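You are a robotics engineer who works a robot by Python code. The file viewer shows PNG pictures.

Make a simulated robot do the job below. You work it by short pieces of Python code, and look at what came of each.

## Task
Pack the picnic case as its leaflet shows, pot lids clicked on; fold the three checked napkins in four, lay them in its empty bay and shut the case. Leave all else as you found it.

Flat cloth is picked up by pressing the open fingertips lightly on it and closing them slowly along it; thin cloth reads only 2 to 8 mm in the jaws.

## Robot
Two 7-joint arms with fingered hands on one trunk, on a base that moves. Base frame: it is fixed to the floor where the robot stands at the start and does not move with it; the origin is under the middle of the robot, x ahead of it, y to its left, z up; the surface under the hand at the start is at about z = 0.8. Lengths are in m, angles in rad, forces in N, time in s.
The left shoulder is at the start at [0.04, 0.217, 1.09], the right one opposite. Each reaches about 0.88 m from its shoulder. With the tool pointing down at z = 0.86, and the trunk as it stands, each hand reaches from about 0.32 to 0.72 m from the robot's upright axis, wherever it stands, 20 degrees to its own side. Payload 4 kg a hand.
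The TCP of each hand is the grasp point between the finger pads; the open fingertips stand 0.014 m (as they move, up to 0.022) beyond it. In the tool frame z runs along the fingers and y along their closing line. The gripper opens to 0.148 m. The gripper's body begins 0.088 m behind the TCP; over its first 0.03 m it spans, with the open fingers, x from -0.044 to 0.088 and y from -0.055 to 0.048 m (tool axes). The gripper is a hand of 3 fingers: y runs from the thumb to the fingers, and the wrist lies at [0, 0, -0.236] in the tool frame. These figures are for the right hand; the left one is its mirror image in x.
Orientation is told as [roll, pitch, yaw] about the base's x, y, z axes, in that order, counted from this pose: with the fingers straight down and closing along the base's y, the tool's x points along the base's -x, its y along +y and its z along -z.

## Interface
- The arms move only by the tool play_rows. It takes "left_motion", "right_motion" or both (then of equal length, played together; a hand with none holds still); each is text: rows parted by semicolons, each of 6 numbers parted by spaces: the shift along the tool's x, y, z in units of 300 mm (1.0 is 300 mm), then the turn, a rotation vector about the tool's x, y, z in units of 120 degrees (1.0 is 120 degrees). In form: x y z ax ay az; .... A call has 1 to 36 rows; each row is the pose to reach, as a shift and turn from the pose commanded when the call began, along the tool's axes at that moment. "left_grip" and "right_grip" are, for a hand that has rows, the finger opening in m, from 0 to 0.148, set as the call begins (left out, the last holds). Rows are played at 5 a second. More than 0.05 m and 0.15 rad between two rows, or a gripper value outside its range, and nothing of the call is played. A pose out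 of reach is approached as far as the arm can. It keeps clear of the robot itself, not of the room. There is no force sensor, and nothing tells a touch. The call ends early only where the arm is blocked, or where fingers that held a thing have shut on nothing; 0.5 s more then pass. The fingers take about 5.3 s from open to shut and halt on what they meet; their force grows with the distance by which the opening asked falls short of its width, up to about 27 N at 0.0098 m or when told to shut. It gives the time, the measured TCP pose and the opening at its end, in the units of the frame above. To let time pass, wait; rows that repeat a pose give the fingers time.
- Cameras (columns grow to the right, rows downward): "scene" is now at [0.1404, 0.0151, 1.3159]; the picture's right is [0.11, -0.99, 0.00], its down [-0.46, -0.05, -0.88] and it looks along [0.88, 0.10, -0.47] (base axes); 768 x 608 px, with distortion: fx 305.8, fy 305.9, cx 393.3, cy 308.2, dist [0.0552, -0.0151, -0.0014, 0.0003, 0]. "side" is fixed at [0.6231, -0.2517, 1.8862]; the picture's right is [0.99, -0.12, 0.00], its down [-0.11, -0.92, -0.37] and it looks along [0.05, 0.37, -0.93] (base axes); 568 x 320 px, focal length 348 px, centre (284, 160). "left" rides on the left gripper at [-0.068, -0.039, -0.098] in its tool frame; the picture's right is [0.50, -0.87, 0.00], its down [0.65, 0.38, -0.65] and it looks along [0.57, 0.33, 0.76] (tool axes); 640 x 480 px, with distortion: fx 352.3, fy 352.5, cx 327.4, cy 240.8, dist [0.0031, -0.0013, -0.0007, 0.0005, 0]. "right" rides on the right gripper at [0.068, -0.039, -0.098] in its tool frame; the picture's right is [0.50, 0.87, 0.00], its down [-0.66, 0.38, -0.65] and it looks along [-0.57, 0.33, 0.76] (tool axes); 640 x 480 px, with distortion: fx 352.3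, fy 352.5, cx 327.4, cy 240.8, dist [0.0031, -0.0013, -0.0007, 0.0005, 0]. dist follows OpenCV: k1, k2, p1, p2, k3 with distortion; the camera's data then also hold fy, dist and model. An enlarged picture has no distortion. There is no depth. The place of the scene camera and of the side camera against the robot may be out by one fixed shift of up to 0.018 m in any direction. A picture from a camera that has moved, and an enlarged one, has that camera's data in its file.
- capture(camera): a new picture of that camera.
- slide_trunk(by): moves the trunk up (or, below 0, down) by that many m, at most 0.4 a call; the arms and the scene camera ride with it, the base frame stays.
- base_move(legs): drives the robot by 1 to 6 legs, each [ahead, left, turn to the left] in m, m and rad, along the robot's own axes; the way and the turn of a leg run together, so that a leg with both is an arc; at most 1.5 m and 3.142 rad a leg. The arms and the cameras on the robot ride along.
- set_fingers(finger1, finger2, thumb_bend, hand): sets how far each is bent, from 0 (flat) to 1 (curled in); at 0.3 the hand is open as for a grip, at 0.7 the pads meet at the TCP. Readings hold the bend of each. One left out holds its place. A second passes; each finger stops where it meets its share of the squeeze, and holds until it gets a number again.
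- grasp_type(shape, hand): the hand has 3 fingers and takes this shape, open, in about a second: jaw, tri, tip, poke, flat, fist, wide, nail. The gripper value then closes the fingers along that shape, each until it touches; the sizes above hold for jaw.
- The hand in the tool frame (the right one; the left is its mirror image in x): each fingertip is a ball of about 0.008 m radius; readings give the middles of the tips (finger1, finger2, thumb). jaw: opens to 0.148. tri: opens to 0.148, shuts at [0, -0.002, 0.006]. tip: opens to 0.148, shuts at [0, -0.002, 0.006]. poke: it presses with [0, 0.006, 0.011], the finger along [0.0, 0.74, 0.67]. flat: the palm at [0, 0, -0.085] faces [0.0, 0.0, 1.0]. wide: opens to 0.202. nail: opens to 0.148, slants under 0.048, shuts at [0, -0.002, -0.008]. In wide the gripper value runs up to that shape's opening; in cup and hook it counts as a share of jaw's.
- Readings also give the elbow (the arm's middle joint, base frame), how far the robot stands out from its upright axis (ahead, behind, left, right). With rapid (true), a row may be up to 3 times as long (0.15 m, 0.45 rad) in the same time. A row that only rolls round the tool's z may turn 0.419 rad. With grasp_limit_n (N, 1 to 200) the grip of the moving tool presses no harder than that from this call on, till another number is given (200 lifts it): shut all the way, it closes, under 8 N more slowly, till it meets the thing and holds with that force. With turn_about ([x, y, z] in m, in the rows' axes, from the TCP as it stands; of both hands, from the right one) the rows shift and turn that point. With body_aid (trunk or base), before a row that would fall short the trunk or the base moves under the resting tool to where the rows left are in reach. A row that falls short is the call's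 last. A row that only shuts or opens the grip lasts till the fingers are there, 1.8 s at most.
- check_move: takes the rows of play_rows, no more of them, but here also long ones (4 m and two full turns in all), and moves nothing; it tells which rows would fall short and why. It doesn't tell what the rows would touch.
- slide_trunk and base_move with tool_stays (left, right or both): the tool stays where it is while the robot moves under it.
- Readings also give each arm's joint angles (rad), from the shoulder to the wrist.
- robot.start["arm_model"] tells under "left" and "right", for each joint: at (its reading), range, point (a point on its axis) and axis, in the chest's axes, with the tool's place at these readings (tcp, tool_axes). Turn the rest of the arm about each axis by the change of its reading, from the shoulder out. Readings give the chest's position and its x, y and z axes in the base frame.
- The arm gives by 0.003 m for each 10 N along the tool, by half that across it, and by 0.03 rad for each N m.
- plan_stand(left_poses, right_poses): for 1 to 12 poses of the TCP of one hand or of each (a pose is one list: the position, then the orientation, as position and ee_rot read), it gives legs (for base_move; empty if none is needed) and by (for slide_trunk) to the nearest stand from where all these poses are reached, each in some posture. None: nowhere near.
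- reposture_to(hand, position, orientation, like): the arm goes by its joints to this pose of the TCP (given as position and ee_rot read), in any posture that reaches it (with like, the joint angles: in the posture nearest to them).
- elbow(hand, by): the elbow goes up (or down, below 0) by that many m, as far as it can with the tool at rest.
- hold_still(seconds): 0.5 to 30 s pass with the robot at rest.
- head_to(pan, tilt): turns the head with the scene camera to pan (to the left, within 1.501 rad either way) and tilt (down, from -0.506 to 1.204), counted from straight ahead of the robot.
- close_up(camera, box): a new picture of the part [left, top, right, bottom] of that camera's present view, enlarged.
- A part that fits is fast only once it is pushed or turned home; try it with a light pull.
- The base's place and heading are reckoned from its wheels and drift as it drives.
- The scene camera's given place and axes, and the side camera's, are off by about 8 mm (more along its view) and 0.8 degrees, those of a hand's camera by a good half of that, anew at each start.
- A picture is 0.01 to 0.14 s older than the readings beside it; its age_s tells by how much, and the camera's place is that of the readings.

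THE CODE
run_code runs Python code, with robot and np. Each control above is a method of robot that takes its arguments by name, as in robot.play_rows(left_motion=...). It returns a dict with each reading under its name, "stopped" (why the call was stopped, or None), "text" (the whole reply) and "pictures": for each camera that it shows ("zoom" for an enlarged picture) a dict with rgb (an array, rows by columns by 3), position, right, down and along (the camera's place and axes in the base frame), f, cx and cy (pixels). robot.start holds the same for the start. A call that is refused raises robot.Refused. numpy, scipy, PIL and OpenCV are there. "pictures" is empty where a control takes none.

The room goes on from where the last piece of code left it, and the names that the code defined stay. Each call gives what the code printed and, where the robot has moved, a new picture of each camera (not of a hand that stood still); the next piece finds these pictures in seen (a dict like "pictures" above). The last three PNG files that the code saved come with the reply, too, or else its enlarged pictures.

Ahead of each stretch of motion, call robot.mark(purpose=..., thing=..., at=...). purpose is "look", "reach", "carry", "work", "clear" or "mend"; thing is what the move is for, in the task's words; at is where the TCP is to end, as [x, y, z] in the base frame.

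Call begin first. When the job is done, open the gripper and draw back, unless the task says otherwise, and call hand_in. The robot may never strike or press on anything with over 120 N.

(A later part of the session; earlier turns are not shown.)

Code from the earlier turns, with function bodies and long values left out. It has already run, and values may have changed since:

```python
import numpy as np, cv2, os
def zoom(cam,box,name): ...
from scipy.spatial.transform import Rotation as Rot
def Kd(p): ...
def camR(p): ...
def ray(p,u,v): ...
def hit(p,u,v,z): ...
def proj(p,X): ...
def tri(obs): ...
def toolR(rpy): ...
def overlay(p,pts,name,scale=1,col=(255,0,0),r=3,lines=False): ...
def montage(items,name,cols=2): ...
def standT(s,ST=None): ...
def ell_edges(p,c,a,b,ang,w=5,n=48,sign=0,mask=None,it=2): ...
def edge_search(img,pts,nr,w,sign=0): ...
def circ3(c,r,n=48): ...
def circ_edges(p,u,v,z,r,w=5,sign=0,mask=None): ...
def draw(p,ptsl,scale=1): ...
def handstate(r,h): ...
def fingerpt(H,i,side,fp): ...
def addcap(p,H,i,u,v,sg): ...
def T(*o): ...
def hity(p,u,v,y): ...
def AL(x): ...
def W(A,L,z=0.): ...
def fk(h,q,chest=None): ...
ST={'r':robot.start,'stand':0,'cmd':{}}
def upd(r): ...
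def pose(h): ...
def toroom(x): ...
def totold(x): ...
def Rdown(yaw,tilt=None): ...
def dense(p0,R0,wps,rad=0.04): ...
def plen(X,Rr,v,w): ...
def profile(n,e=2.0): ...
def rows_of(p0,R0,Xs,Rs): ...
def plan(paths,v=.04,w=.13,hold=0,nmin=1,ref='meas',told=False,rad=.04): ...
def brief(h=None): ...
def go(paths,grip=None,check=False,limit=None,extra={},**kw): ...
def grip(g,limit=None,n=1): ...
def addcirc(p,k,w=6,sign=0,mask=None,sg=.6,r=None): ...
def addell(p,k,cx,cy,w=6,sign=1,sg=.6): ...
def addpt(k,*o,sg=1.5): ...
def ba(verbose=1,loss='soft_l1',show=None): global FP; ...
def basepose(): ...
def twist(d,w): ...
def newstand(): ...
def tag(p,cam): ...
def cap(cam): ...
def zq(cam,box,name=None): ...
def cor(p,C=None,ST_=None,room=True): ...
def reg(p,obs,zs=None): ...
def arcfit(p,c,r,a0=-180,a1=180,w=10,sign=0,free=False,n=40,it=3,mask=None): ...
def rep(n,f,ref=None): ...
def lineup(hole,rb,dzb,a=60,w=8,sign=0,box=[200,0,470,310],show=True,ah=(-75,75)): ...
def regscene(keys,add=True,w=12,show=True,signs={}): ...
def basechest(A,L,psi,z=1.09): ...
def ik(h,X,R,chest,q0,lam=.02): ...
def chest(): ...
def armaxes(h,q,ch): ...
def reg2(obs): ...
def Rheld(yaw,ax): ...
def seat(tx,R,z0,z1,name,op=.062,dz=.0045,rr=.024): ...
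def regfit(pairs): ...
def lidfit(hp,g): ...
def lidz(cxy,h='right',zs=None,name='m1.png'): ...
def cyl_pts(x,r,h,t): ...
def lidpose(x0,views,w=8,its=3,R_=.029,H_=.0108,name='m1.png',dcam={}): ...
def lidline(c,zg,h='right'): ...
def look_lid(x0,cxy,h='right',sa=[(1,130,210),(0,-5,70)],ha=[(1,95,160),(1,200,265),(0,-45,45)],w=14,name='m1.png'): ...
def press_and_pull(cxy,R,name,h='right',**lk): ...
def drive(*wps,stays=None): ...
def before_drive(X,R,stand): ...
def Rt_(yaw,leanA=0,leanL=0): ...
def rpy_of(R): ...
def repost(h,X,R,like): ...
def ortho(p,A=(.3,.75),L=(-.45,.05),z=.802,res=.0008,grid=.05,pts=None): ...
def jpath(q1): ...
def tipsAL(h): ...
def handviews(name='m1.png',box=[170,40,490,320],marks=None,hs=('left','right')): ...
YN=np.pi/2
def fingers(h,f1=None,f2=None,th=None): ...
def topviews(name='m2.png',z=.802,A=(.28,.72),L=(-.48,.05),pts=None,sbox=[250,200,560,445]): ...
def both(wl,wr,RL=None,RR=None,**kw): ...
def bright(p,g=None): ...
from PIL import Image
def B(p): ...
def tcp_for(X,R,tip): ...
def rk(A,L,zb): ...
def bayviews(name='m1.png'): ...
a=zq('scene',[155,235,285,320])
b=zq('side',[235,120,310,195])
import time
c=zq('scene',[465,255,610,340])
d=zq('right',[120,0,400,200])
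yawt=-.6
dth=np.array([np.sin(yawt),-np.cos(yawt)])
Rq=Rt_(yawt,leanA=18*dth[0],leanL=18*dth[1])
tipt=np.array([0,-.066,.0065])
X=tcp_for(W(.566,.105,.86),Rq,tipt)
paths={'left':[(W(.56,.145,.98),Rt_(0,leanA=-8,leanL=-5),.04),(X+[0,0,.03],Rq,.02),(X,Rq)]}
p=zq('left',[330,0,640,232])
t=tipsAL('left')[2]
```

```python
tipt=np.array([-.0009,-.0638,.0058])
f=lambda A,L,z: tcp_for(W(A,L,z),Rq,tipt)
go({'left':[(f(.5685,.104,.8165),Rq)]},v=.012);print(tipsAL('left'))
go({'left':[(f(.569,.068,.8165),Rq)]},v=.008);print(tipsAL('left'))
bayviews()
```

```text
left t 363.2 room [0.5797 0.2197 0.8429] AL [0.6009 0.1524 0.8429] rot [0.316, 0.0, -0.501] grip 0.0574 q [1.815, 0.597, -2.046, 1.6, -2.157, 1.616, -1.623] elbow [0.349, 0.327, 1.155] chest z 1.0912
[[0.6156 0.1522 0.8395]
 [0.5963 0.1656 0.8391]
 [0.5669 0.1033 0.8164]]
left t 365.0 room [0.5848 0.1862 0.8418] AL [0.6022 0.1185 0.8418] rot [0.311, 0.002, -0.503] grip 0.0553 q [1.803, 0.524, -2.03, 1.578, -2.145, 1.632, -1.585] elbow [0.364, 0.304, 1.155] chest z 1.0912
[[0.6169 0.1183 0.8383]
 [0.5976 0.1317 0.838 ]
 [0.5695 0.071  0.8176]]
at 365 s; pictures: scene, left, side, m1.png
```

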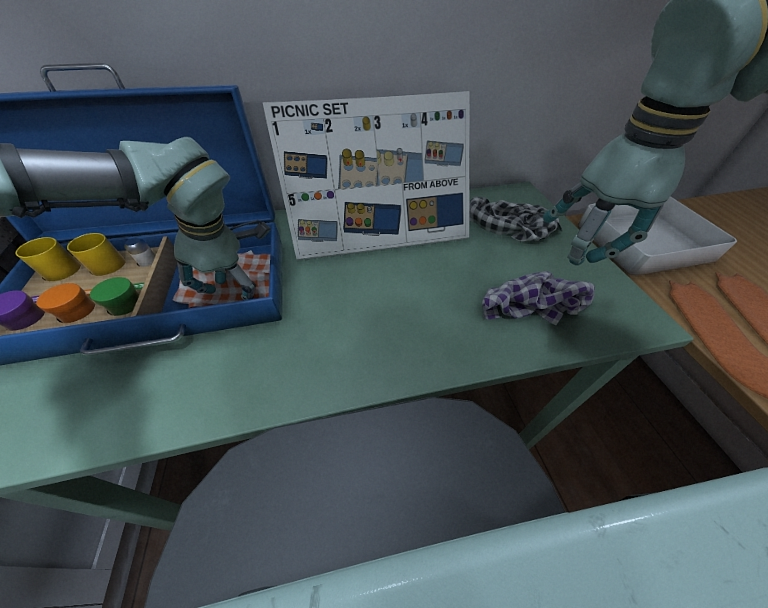

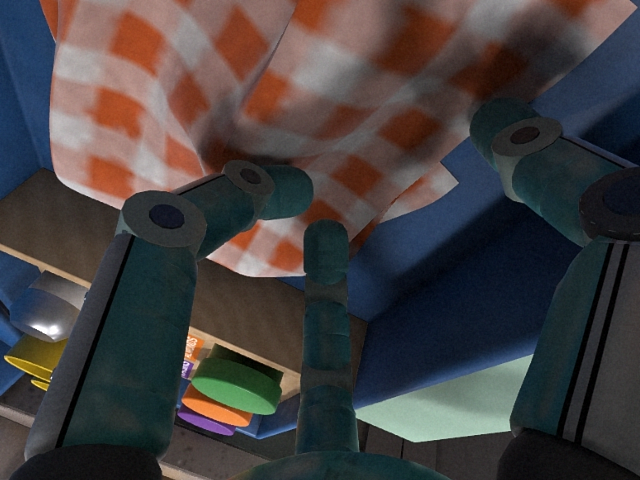

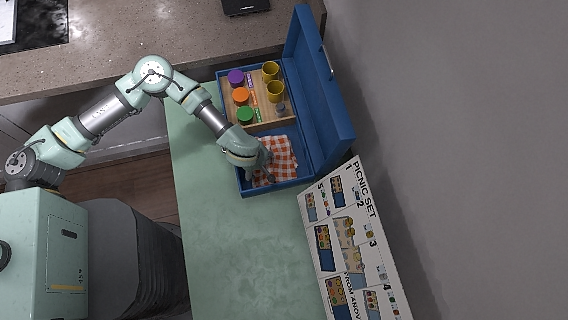

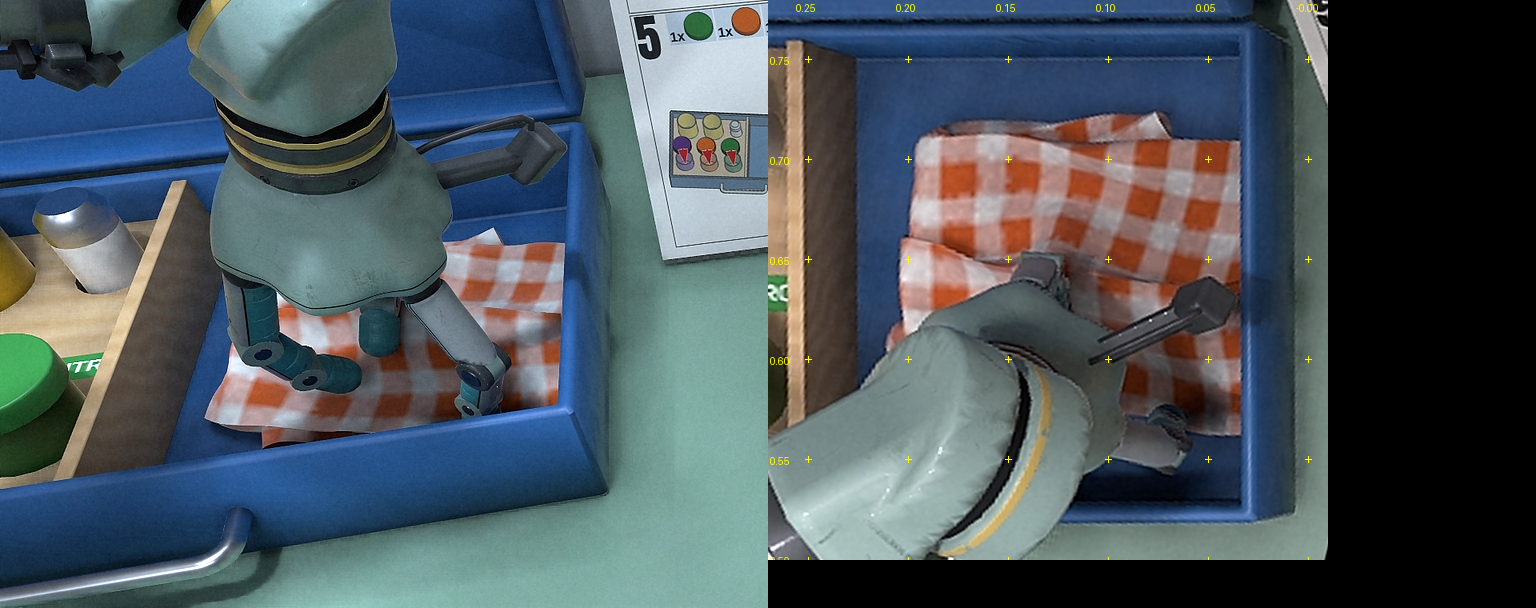

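```python
p=zq('left',[300,60,560,255]);Image.fromarray(B(p)).save('z1.png')
ortho(p,(.53,.63),(.03,.18),.810,res=.0002).save('z2.png')
```

```text
at 365 s; pictures: z1.png, z2.png
```

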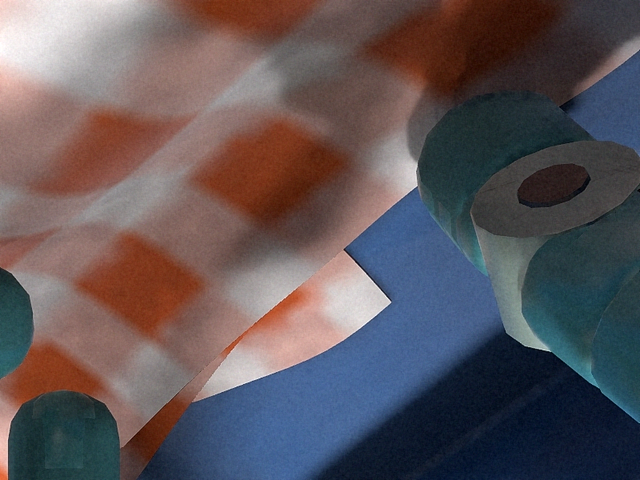

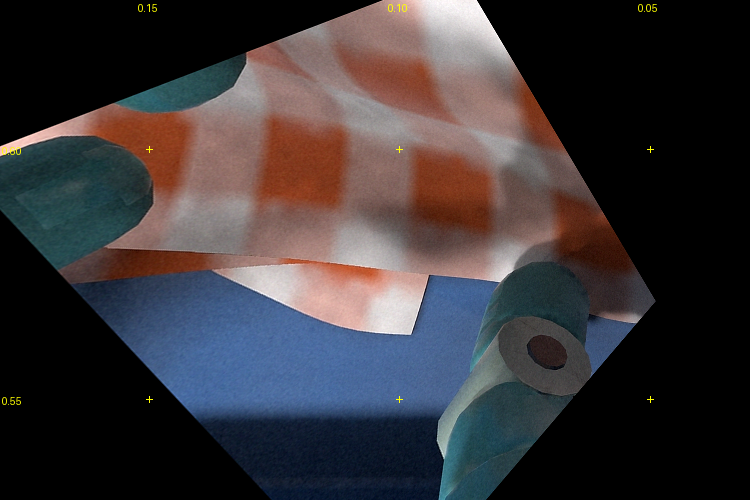

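```python
go({'left':[(f(.568,.075,.832),Rq,.008),(f(.568,.105,.832),Rq,.008),(f(.568,.106,.8135),Rq)]},v=.012);print(tipsAL('left'))
go({'left':[(f(.560,.062,.8135),Rq)]},v=.008);print(tipsAL('left'))
p=zq('left',[300,0,640,255]);Image.fromarray(B(p)).save('z1.png')
bayviews()
```

```text
left t 367.0 room [0.578  0.2208 0.8416] AL [0.5993 0.1536 0.8416] rot [0.307, -0.002, -0.503] grip 0.057 q [1.813, 0.604, -2.047, 1.6, -2.147, 1.606, -1.627] elbow [0.348, 0.329, 1.155] chest z 1.0912
[[0.614  0.1534 0.8381]
 [0.5947 0.1668 0.8377]
 [0.5661 0.1047 0.8153]]
left t 369.1 room [0.5771 0.1808 0.8382] AL [0.5939 0.114  0.8382] rot [0.319, 0.002, -0.499] grip 0.0438 q [1.801, 0.52, -2.037, 1.614, -2.159, 1.635, -1.541] elbow [0.365, 0.302, 1.154] chest z 1.0912
[[0.6086 0.1139 0.8348]
 [0.5892 0.1272 0.8344]
 [0.5683 0.0763 0.8163]]
at 369 s; pictures: scene, left, side, z1.png, m1.png
```

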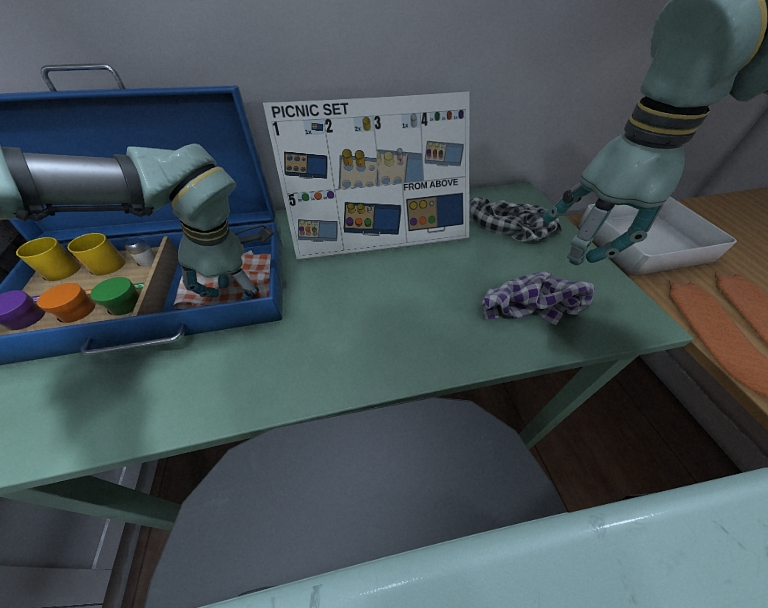

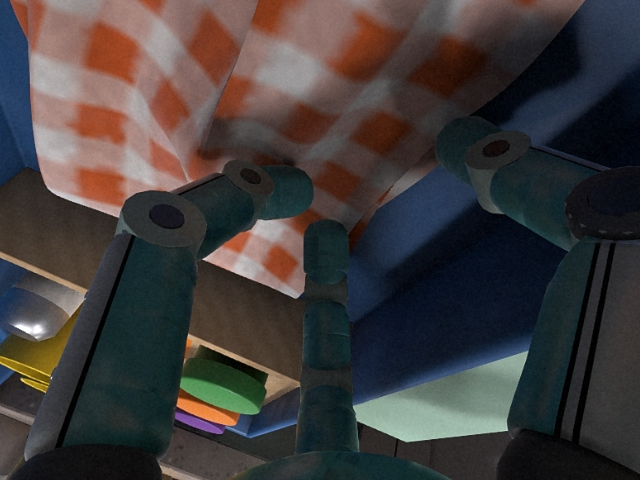

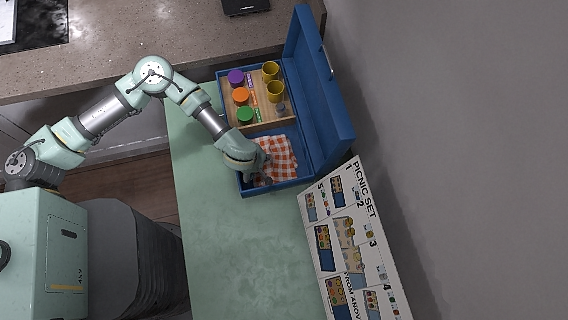

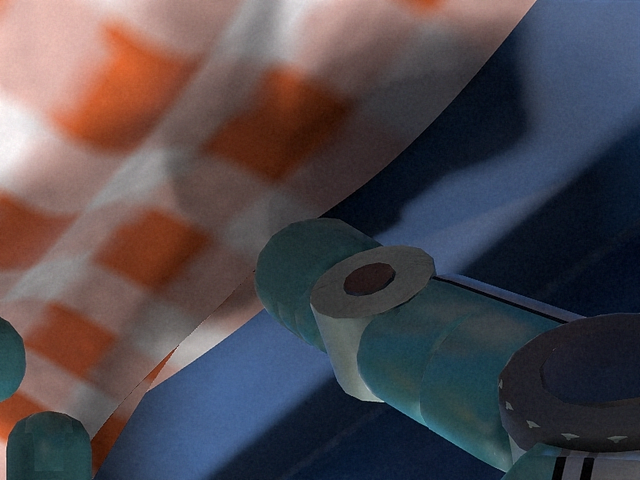

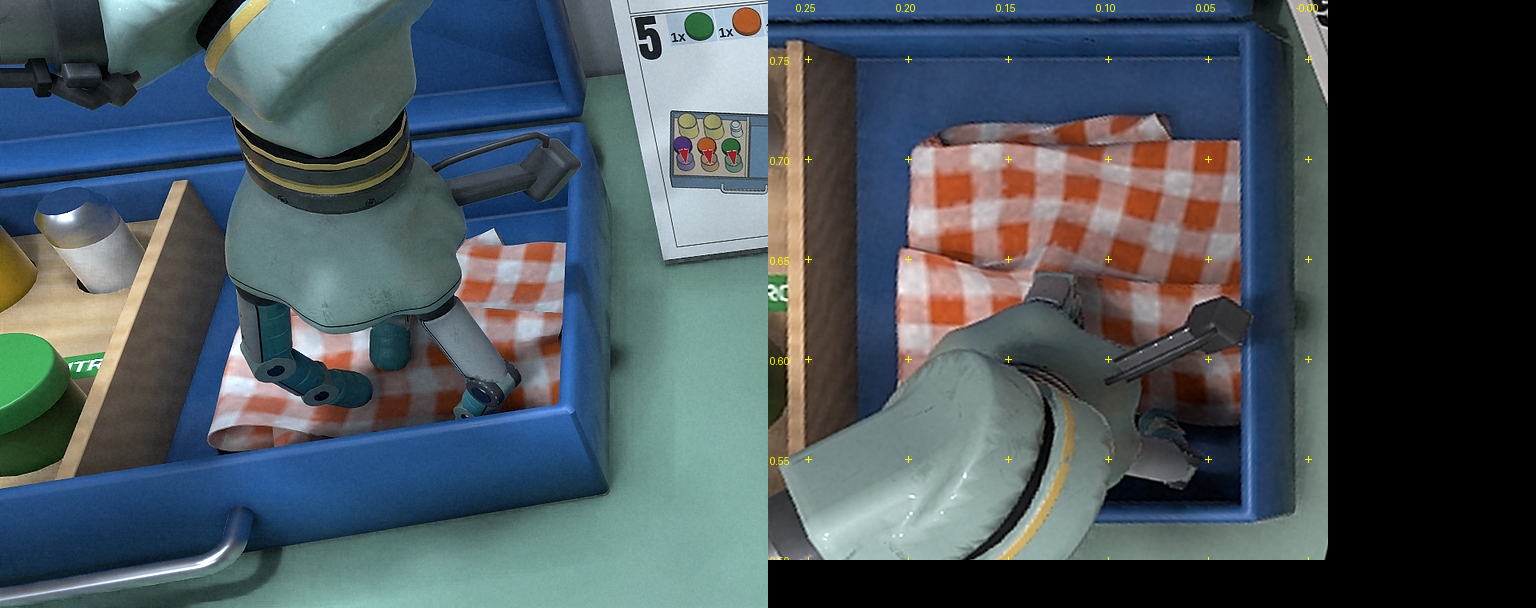

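```python
c=zq('scene',[470,262,605,335]);d=cap('right')
montage([ortho(c,(.37,.57),(-.62,-.36),.802,res=.0004),ortho(d,(.37,.57),(-.62,-.36),.802,res=.0004)],'m1.png')
print(robot.start['arm_model']['right'])
```

```text
{'at': [2.31134, 0.15132, -1.48353, 1.39958, -1.72997, 2.34642, 2.08706], 'range': [[-1.15192, 2.96706], [-0.40143, 2.56563], [-2.56563, 2.56563], [0.03491, 2.51327], [-2.86234, 2.86234], [-2.86234, 2.86234], [-3.00197, 3.00197]], 'point': [[0.0362, -0.1481, 0.0007], [0.0362, -0.2182, 0.0006], [0.1159, -0.2349, 0.0739], [0.3034, -0.2441, 0.2501], [0.3402, -0.1697, 0.2938], [0.3732, 0.0087, 0.3465], [0.3734, 0.0089, 0.2915]], 'axis': [[0.0, -1.0, -0.0015], [0.6772, 0.0011, -0.7358], [0.7274, -0.1518, 0.6693], [-0.6843, -0.0872, 0.724], [0.1747, 0.9443, 0.2788], [-0.424, 0.7555, -0.4994], [0.0043, 0.0035, -1.0]], 'slides': [False, False, False, False, False, False, False], 'tcp': [0.3742, 0.0095, 0.1108], 'tool_axes': [[-1.0, 0.0017, -0.0043], [0.0017, 1.0, 0.0035], [0.0043, 0.0035, -1.0]]}
at 369 s; pictures: m1.png
```

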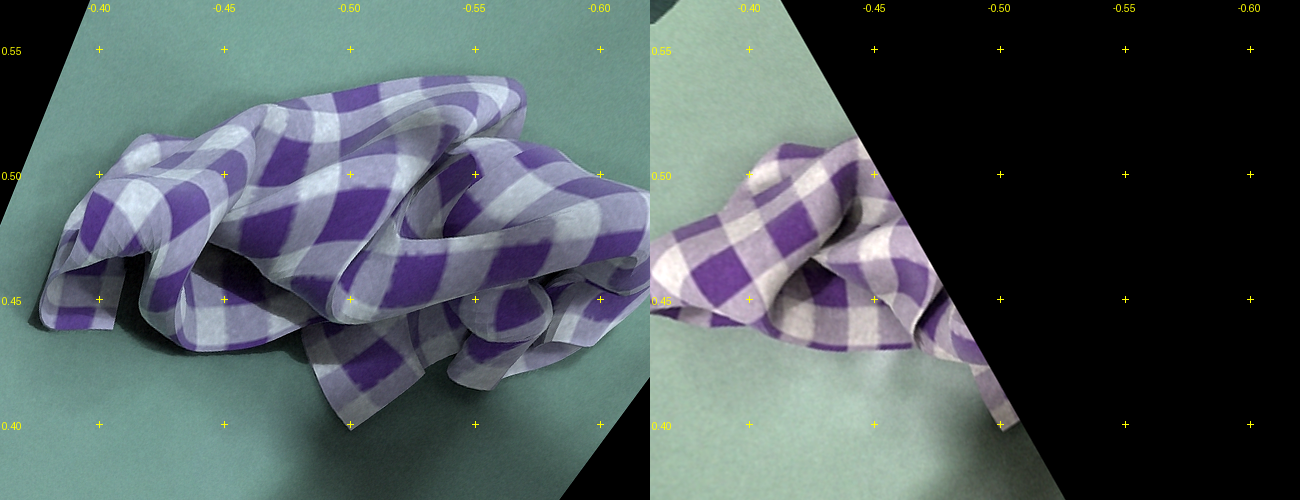

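```python
robot.mark(purpose='reach',thing='purple checked napkin',at=[float(x) for x in W(.432,-.398,.87)])
pl=toroom(pose('left')[0])
RLw=Rt_(YN,leanL=45)
paths={'left':[(pl+[0,0,.07],Rq,.02),(W(.55,.09,1.0),Rt_(.3,leanA=-5,leanL=10),.04),(W(.49,0.0,1.02),RLw)],
       'right':[(W(.432,-.398,.92),Rt_(YN),.03),(W(.432,-.398,.875),Rt_(YN))]}
go(paths,check=True)
go(paths,v=.03,w=.13)
print(tipsAL('right'))
c=zq('scene',[455,255,605,340]);handviews(marks=True,box=[0,0,640,480],hs=('right',));Image.fromarray(B(c)).save('z1.png')
```

```text
23 rows: every row is in reach
left fingertips at the last pose, as now bent (base frame): [[0.482, 0.051, 1.003], [0.484, 0.034, 1.02], [0.539, 0.048, 1.013]]
right fingertips at the last pose, as now bent (base frame): [[0.468, -0.365, 0.869], [0.464, -0.341, 0.869], [0.562, -0.343, 0.873]]
left t 374.5 room [0.4852 0.0534 1.0159] AL [ 0.4881 -0.0021  1.0159] rot [-0.005, 0.782, 1.667] grip 0.0578 q [1.599, 0.899, -1.299, 1.876, -1.449, 1.386, 0.597] elbow [0.282, 0.406, 1.107] chest z 1.0911
right t 374.5 room [ 0.4752 -0.3458  0.8752] AL [ 0.4328 -0.3976  0.8752] rot [0.0, 0.0, 1.67] grip 0.0825 q [1.621, 1.023, -1.564, 2.079, -2.164, 1.955, 0.394] elbow [0.323, -0.59, 1.103] chest z 1.0911
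[[ 0.4266 -0.41    0.8692]
 [ 0.4259 -0.3861  0.8689]
 [ 0.523  -0.3977  0.8723]]
at 374 s; pictures: scene, right, left, side, m1.png, z1.png
```

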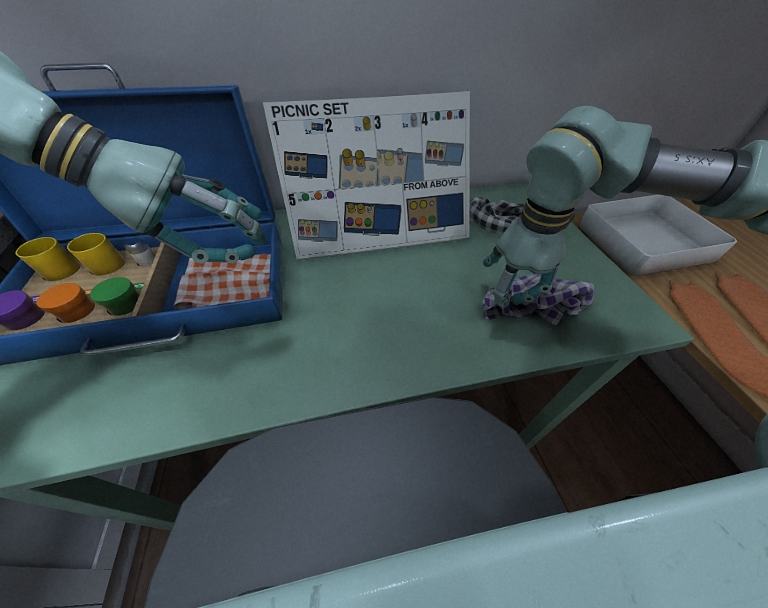

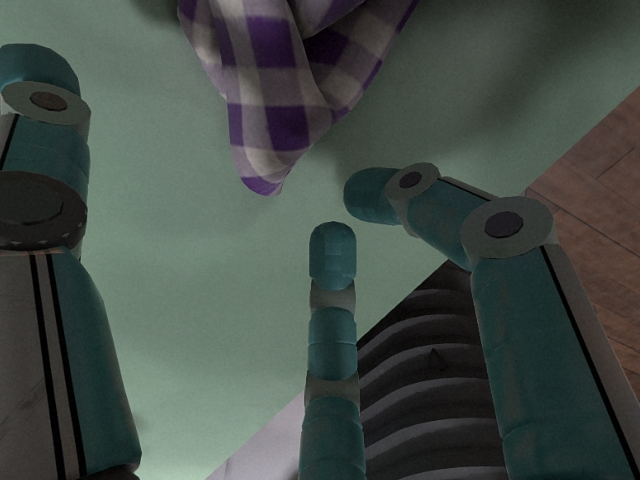

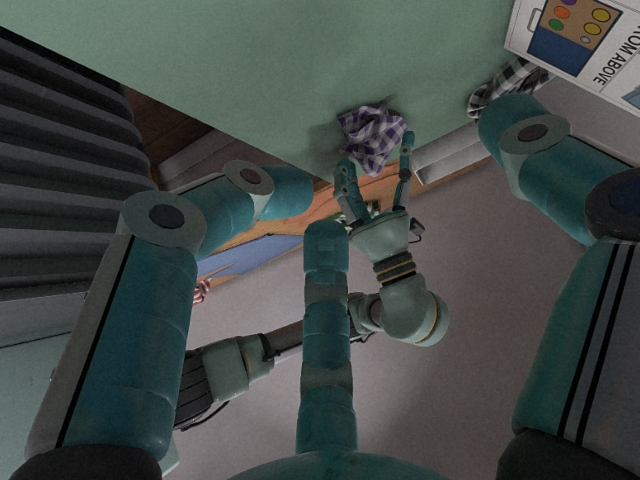

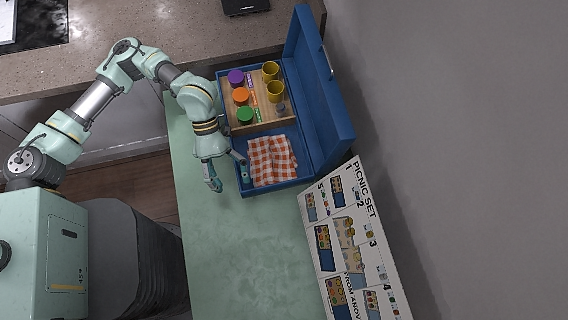

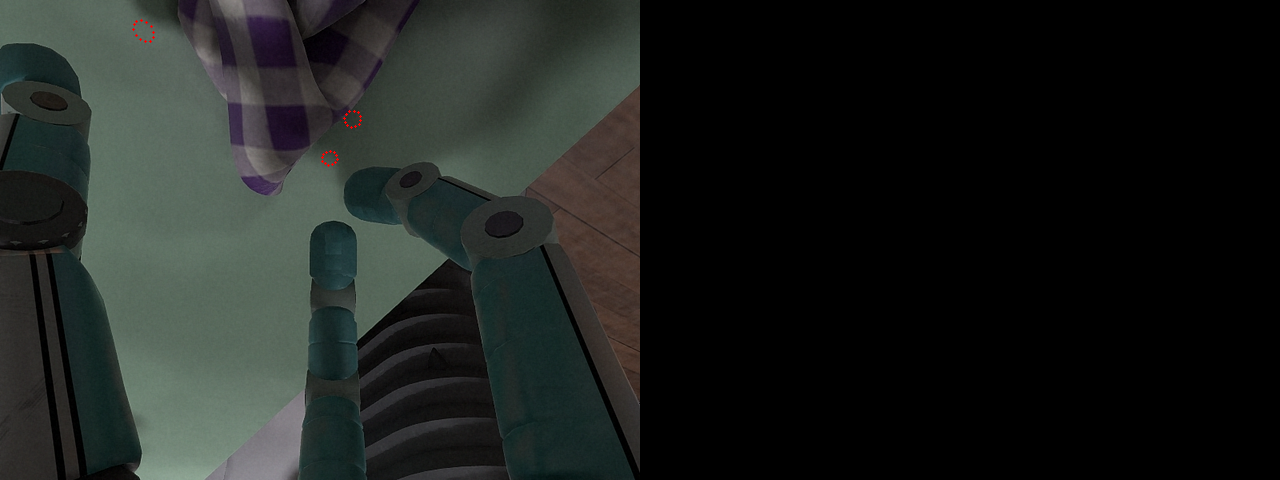

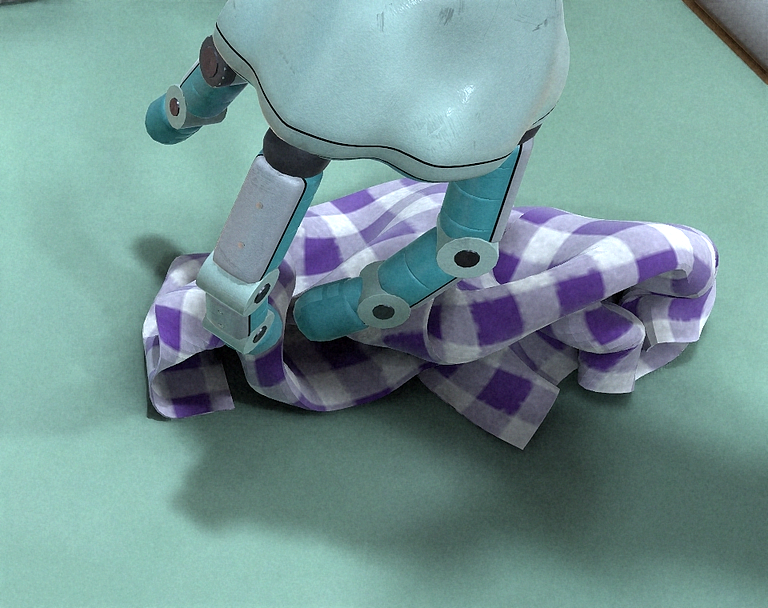

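```python
go({'right':[(W(.436,-.391,.8195),Rt_(YN))]},v=.02)
fingers('right',th=.74)
r=upd(robot.hold_still(seconds=1.5));print(r['right_bend'],r['right_grip_width'])
c=zq('scene',[455,255,605,340]);Image.fromarray(B(c)).save('z1.png')
```

```text
right t 375.9 room [ 0.478  -0.3384  0.8197] AL [ 0.4364 -0.3905  0.8197] rot [0.0, 0.0, 1.67] grip 0.0825 q [1.491, 0.998, -1.583, 2.065, -2.232, 1.841, 0.464] elbow [0.329, -0.585, 1.074] chest z 1.0911
right t 377.4 bend [0.67, 0.67, 0.63] tips [[0.0124, 0.0062, 0.006], [-0.0115, 0.0069, 0.0063], [0.0001, -0.0272, 0.0096]] w 0.0209 z 0.8198
[0.67, 0.67, 0.72] 0.0013
at 379 s; pictures: scene, right, side, z1.png
```

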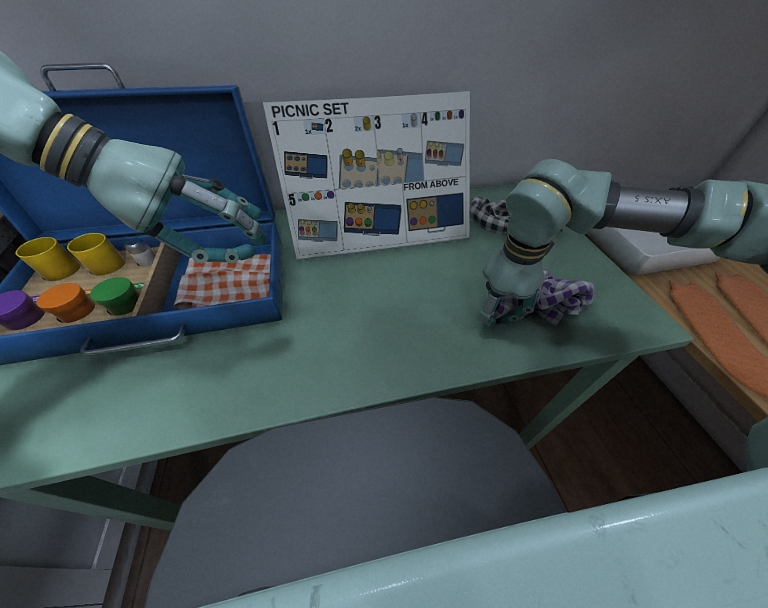

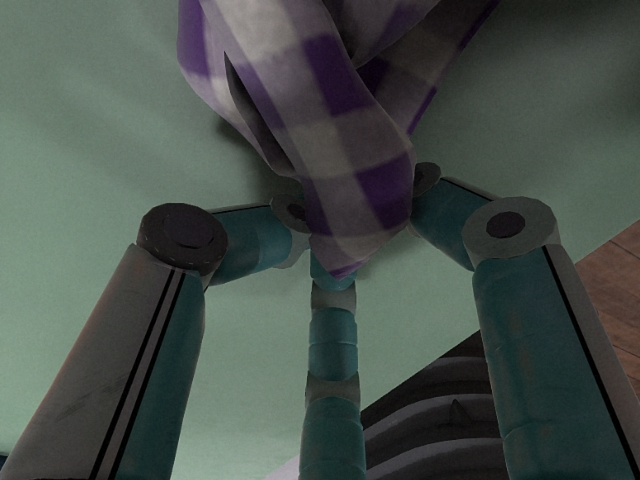

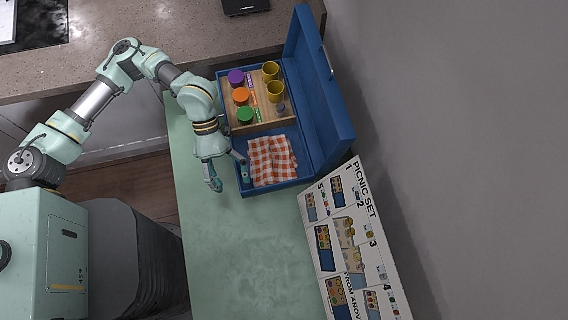

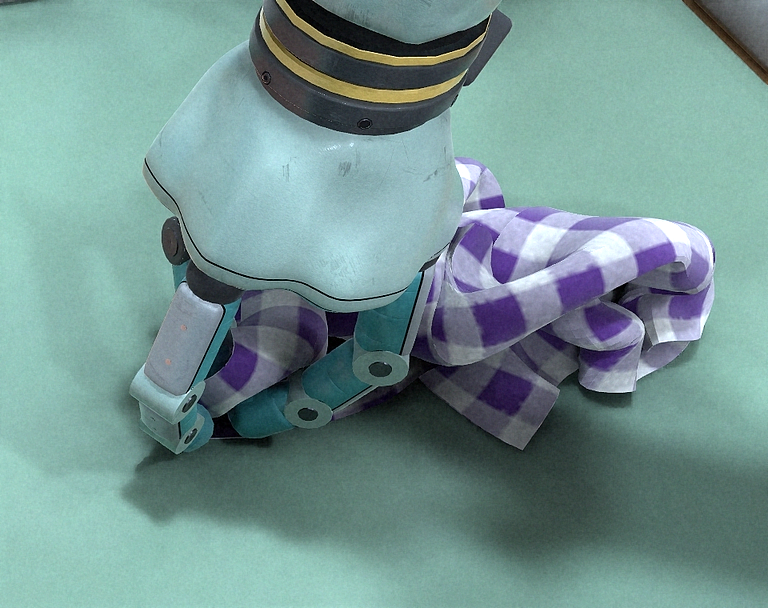

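```python
robot.mark(purpose='carry',thing='purple checked napkin',at=[float(x) for x in W(.46,-.36,1.25)])
go({'right':[(W(.44,-.395,.94),Rt_(YN))]},v=.02)
c=zq('scene',[440,200,620,340]);Image.fromarray(B(c)).save('z1.png')
c=zq('left',[300,80,480,230]);Image.fromarray(B(c)[::-1,::-1]).save('z2.png')
```

```text
right t 382.1 room [ 0.4811 -0.3435  0.9398] AL [ 0.439  -0.396   0.9398] rot [0.0, 0.0, 1.67] grip 0.0013 q [1.768, 0.993, -1.539, 2.021, -2.108, 2.098, 0.3] elbow [0.326, -0.584, 1.137] chest z 1.0911
at 382 s; pictures: scene, right, side, z1.png, z2.png
```

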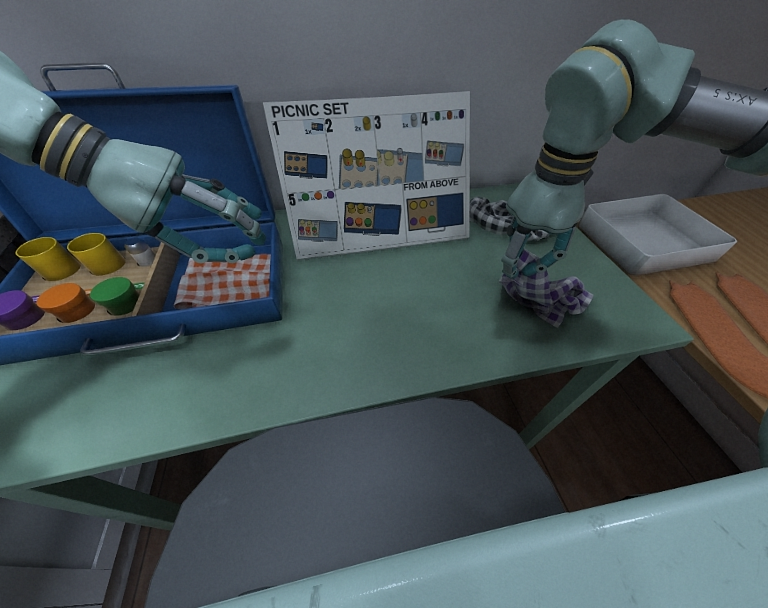

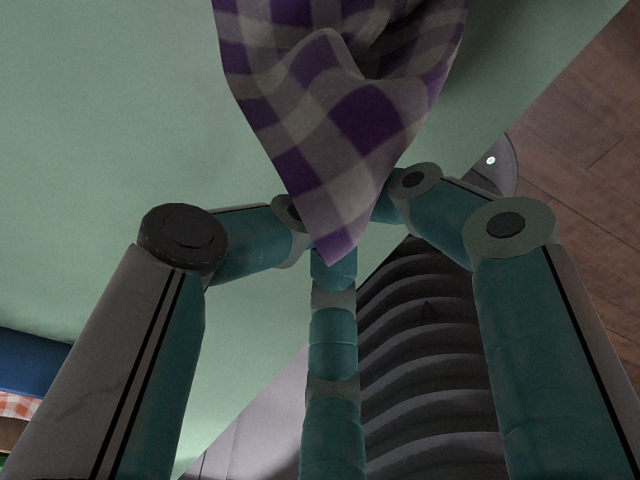

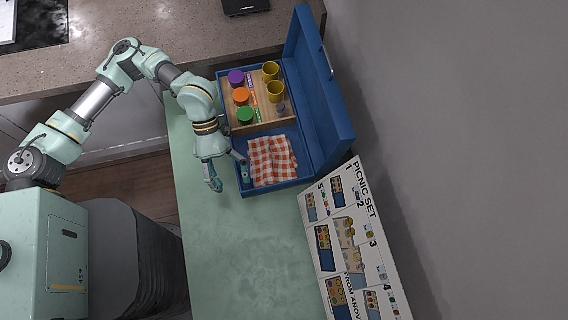

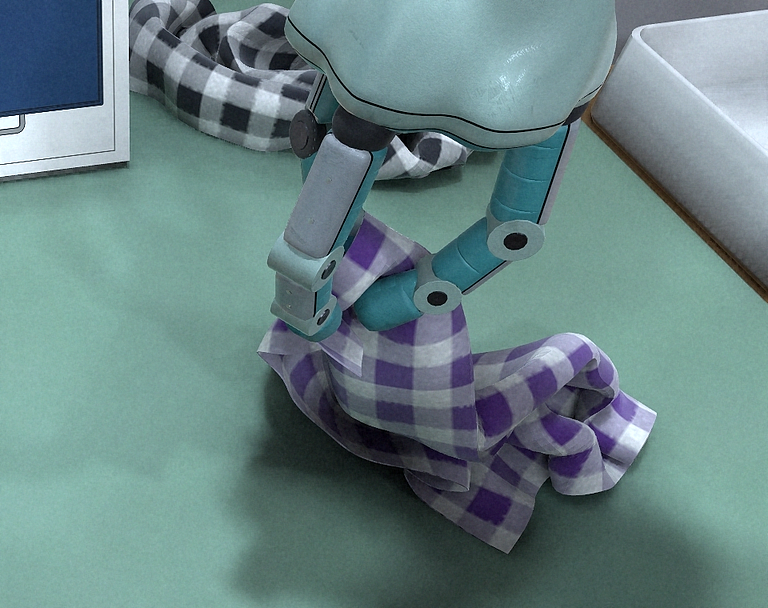

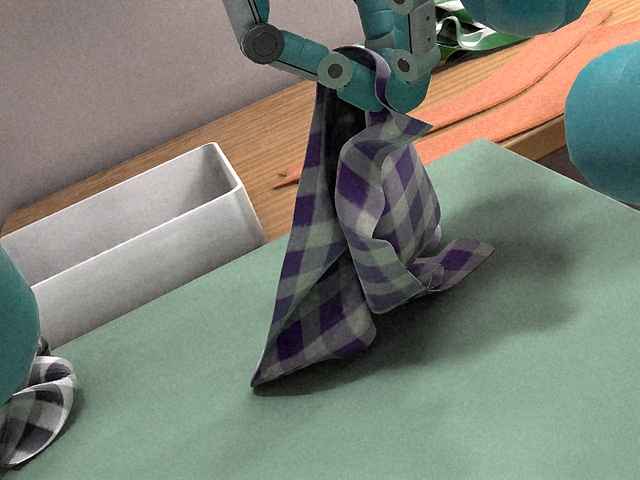

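```python
RH=Rt_(YN,leanL=-45,leanA=-10)
paths={'right':[(W(.45,-.42,1.12),Rt_(YN,leanL=-22,leanA=-5),.05),(W(.47,-.31,1.27),RH)]}
go(paths,check=True)
go(paths,v=.03,w=.1)
c=zq('scene',[400,0,700,340]);Image.fromarray(B(c)).save('z1.png')
c=cap('left');Image.fromarray(B(c)[::-1,::-1]).save('z2.png')
```

```text
12 rows: every row is in reach
right fingertips at the last pose, as now bent (base frame): [[0.495, -0.267, 1.257], [0.491, -0.25, 1.273], [0.503, -0.261, 1.27]]
right t 385.6 room [ 0.5008 -0.2557  1.2703] AL [ 0.4685 -0.311   1.2703] rot [-0.223, -0.784, 1.761] grip 0.0014 q [2.046, 0.84, -1.108, 1.408, -1.567, 2.072, 0.257] elbow [0.332, -0.548, 1.224] chest z 1.0908
at 387 s; pictures: scene, right, side, z1.png, z2.png
```

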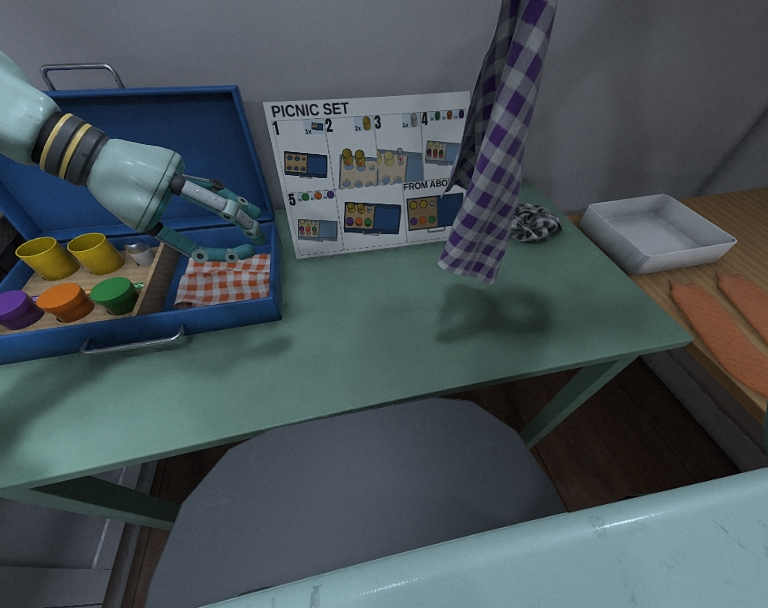

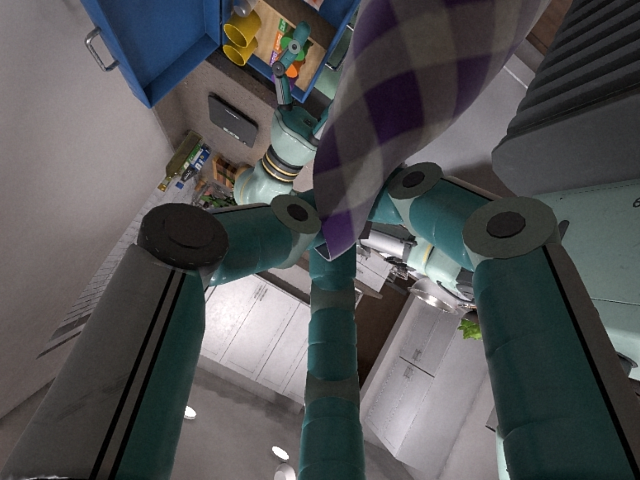

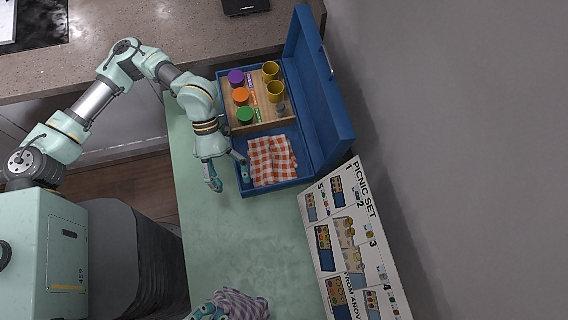

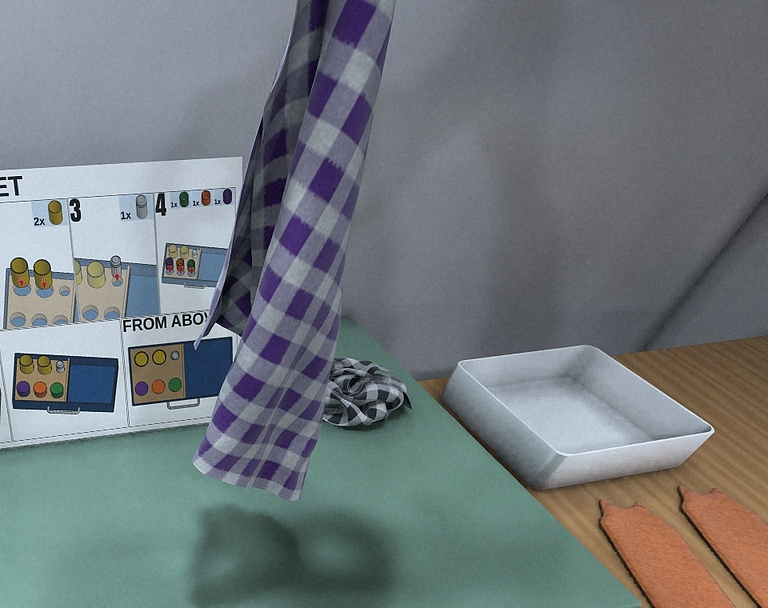

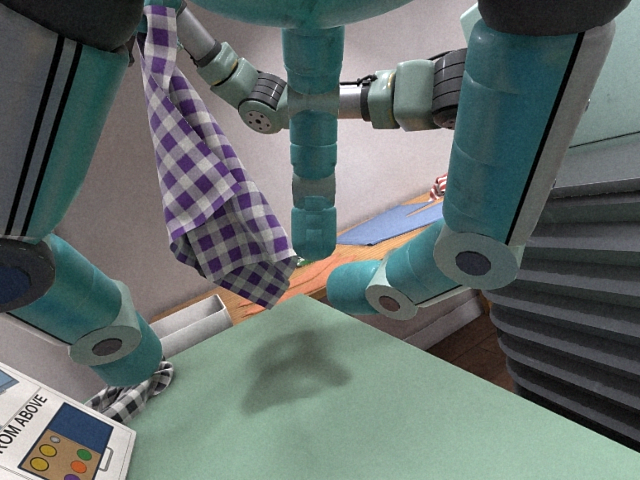

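```python
c=zq('scene',[410,140,570,300]);Image.fromarray(B(c)).save('z1.png')
l=zq('left',[300,150,540,330]);Image.fromarray(B(l)).save('z2.png')
s=zq('side',[170,260,290,320]);Image.fromarray(B(s)).save('z3.png')
```

```text
at 389 s; pictures: z1.png, z2.png, z3.png
```

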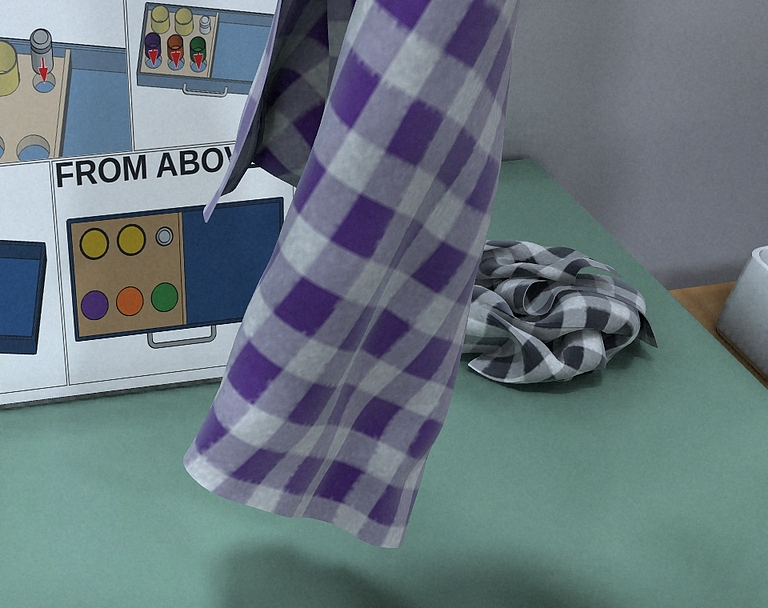

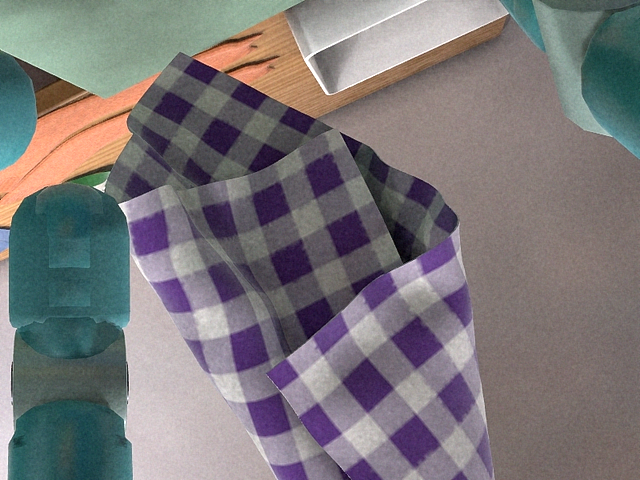

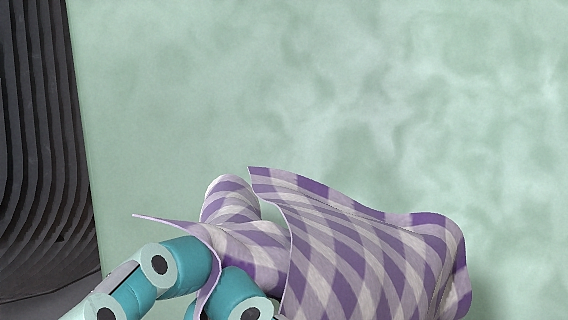

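```python
def TA(*o):
    X,res=T(*o);return np.round(AL(X),3),np.round(res,4)
print('corner1',TA((c,206,222),(l,267,374),(s,248,167)))
print('corner1 cl',TA((c,206,222),(l,267,374)))
print('far bend',TA((l,458,222),(s,462,235)))
print('lower edge mid',TA((l,385,272),(s,380,210)))
print('roll low',TA((c,185,460),(l,120,203),(s,228,178)))
print('bottom?',TA((c,400,547),(l,182,52)),TA((c,400,547),(l,130,128)),TA((c,400,547),(l,105,200)))
def epi(p1,uv,p2,zs):
    return np.round(proj(cor(p2),np.array([hit(cor(p1),*uv,z) for z in zs])),0).tolist()
print(epi(c,(400,547),l,[.88,.9,.92,.94,.96]))
print(np.round(AL(toroom(pose('right')[0])),3))
```

```text
corner1 (array([ 0.454, -0.256,  1.061]), array([0.0003, 0.0008, 0.0006]))
corner1 cl (array([ 0.453, -0.256,  1.062]), array([0.0005, 0.0005]))
far bend (array([ 0.543, -0.308,  1.033]), array([0.0015, 0.0015]))
lower edge mid (array([ 0.509, -0.288,  1.041]), array([0.0008, 0.0008]))
roll low (array([ 0.429, -0.252,  0.977]), array([0.0023, 0.0041, 0.0027]))
bottom? (array([ 0.452, -0.373,  0.892]), array([0.0036, 0.0036])) (array([ 0.418, -0.347,  0.926]), array([0.0004, 0.0004])) (array([ 0.395, -0.329,  0.956]), array([0.0029, 0.0029]))
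[[180.0, 26.0], [158.0, 70.0], [135.0, 114.0], [112.0, 161.0], [87.0, 210.0]]
[ 0.469 -0.311  1.27 ]
at 389 s; pictures: none, as the robot has not moved
```

```python
def dirv(head,elev=0):
    h,e=np.radians(head),np.radians(elev);return W(np.cos(h)*np.cos(e),np.sin(h)*np.cos(e),np.sin(e))-W(0,0,0)
def Rzt(zd,thd):
    z=zd/np.linalg.norm(zd);y=-(thd-z*(thd@z));y/=np.linalg.norm(y);return np.c_[np.cross(y,z),y,z]
print(W(0,0,0),np.round(Rzt(dirv(-90,-45),dirv(0))-RLw,3).max())
RH2=Rot.from_euler('z',-45,degrees=True).as_matrix()@RH
RLg=Rzt(dirv(-75,-12),dirv(15))
C1=W(.548,-.28,1.061)
robot.mark(purpose='reach',thing='purple checked napkin',at=[float(x) for x in C1-.08*RLg[:,2]])
paths={'right':[(W(.52,-.33,1.27),RH2)],'left':[(C1-.09*RLg[:,2],RLg)]}
go(paths,check=True)
go(paths,v=.02,w=.08)
def airviews(box=[380,120,560,300],lbox=[120,60,560,390],hand='left',sbox=[170,240,330,320]):
    global c,l,s
    c=zq('scene',box);l=zq(hand,lbox);s=zq('side',sbox)
    Image.fromarray(B(c)).save('z1.png');Image.fromarray(B(l)).save('z2.png');Image.fromarray(B(s)).save('z3.png')
time.sleep(1.5)
airviews()
```

```text
[0. 0. 0.] 0.0
9 rows: every row is in reach
left fingertips at the last pose, as now bent (base frame): [[0.539, -0.147, 1.068], [0.541, -0.152, 1.091], [0.607, -0.124, 1.08]]
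right fingertips at the last pose, as now bent (base frame): [[0.546, -0.276, 1.257], [0.555, -0.261, 1.273], [0.556, -0.277, 1.269]]
right t 392.1 room [ 0.5548 -0.2693  1.2701] AL [ 0.5205 -0.3307  1.2701] rot [-0.222, -0.784, 0.976] grip 0.0014 q [2.126, 0.862, -1.164, 1.672, -1.97, 1.901, 1.124] elbow [0.317, -0.554, 1.238] chest z 1.0908
left t 392.1 room [ 0.5443 -0.1341  1.0802] AL [ 0.5255 -0.1951  1.0802] rot [0.009, 1.367, 1.936] grip 0.0578 q [1.368, 0.572, -1.159, 1.974, -1.911, 0.635, 1.534] elbow [0.357, 0.318, 1.039] chest z 1.0908
at 392 s; pictures: scene, right, left, side, z1.png, z2.png, z3.png
```

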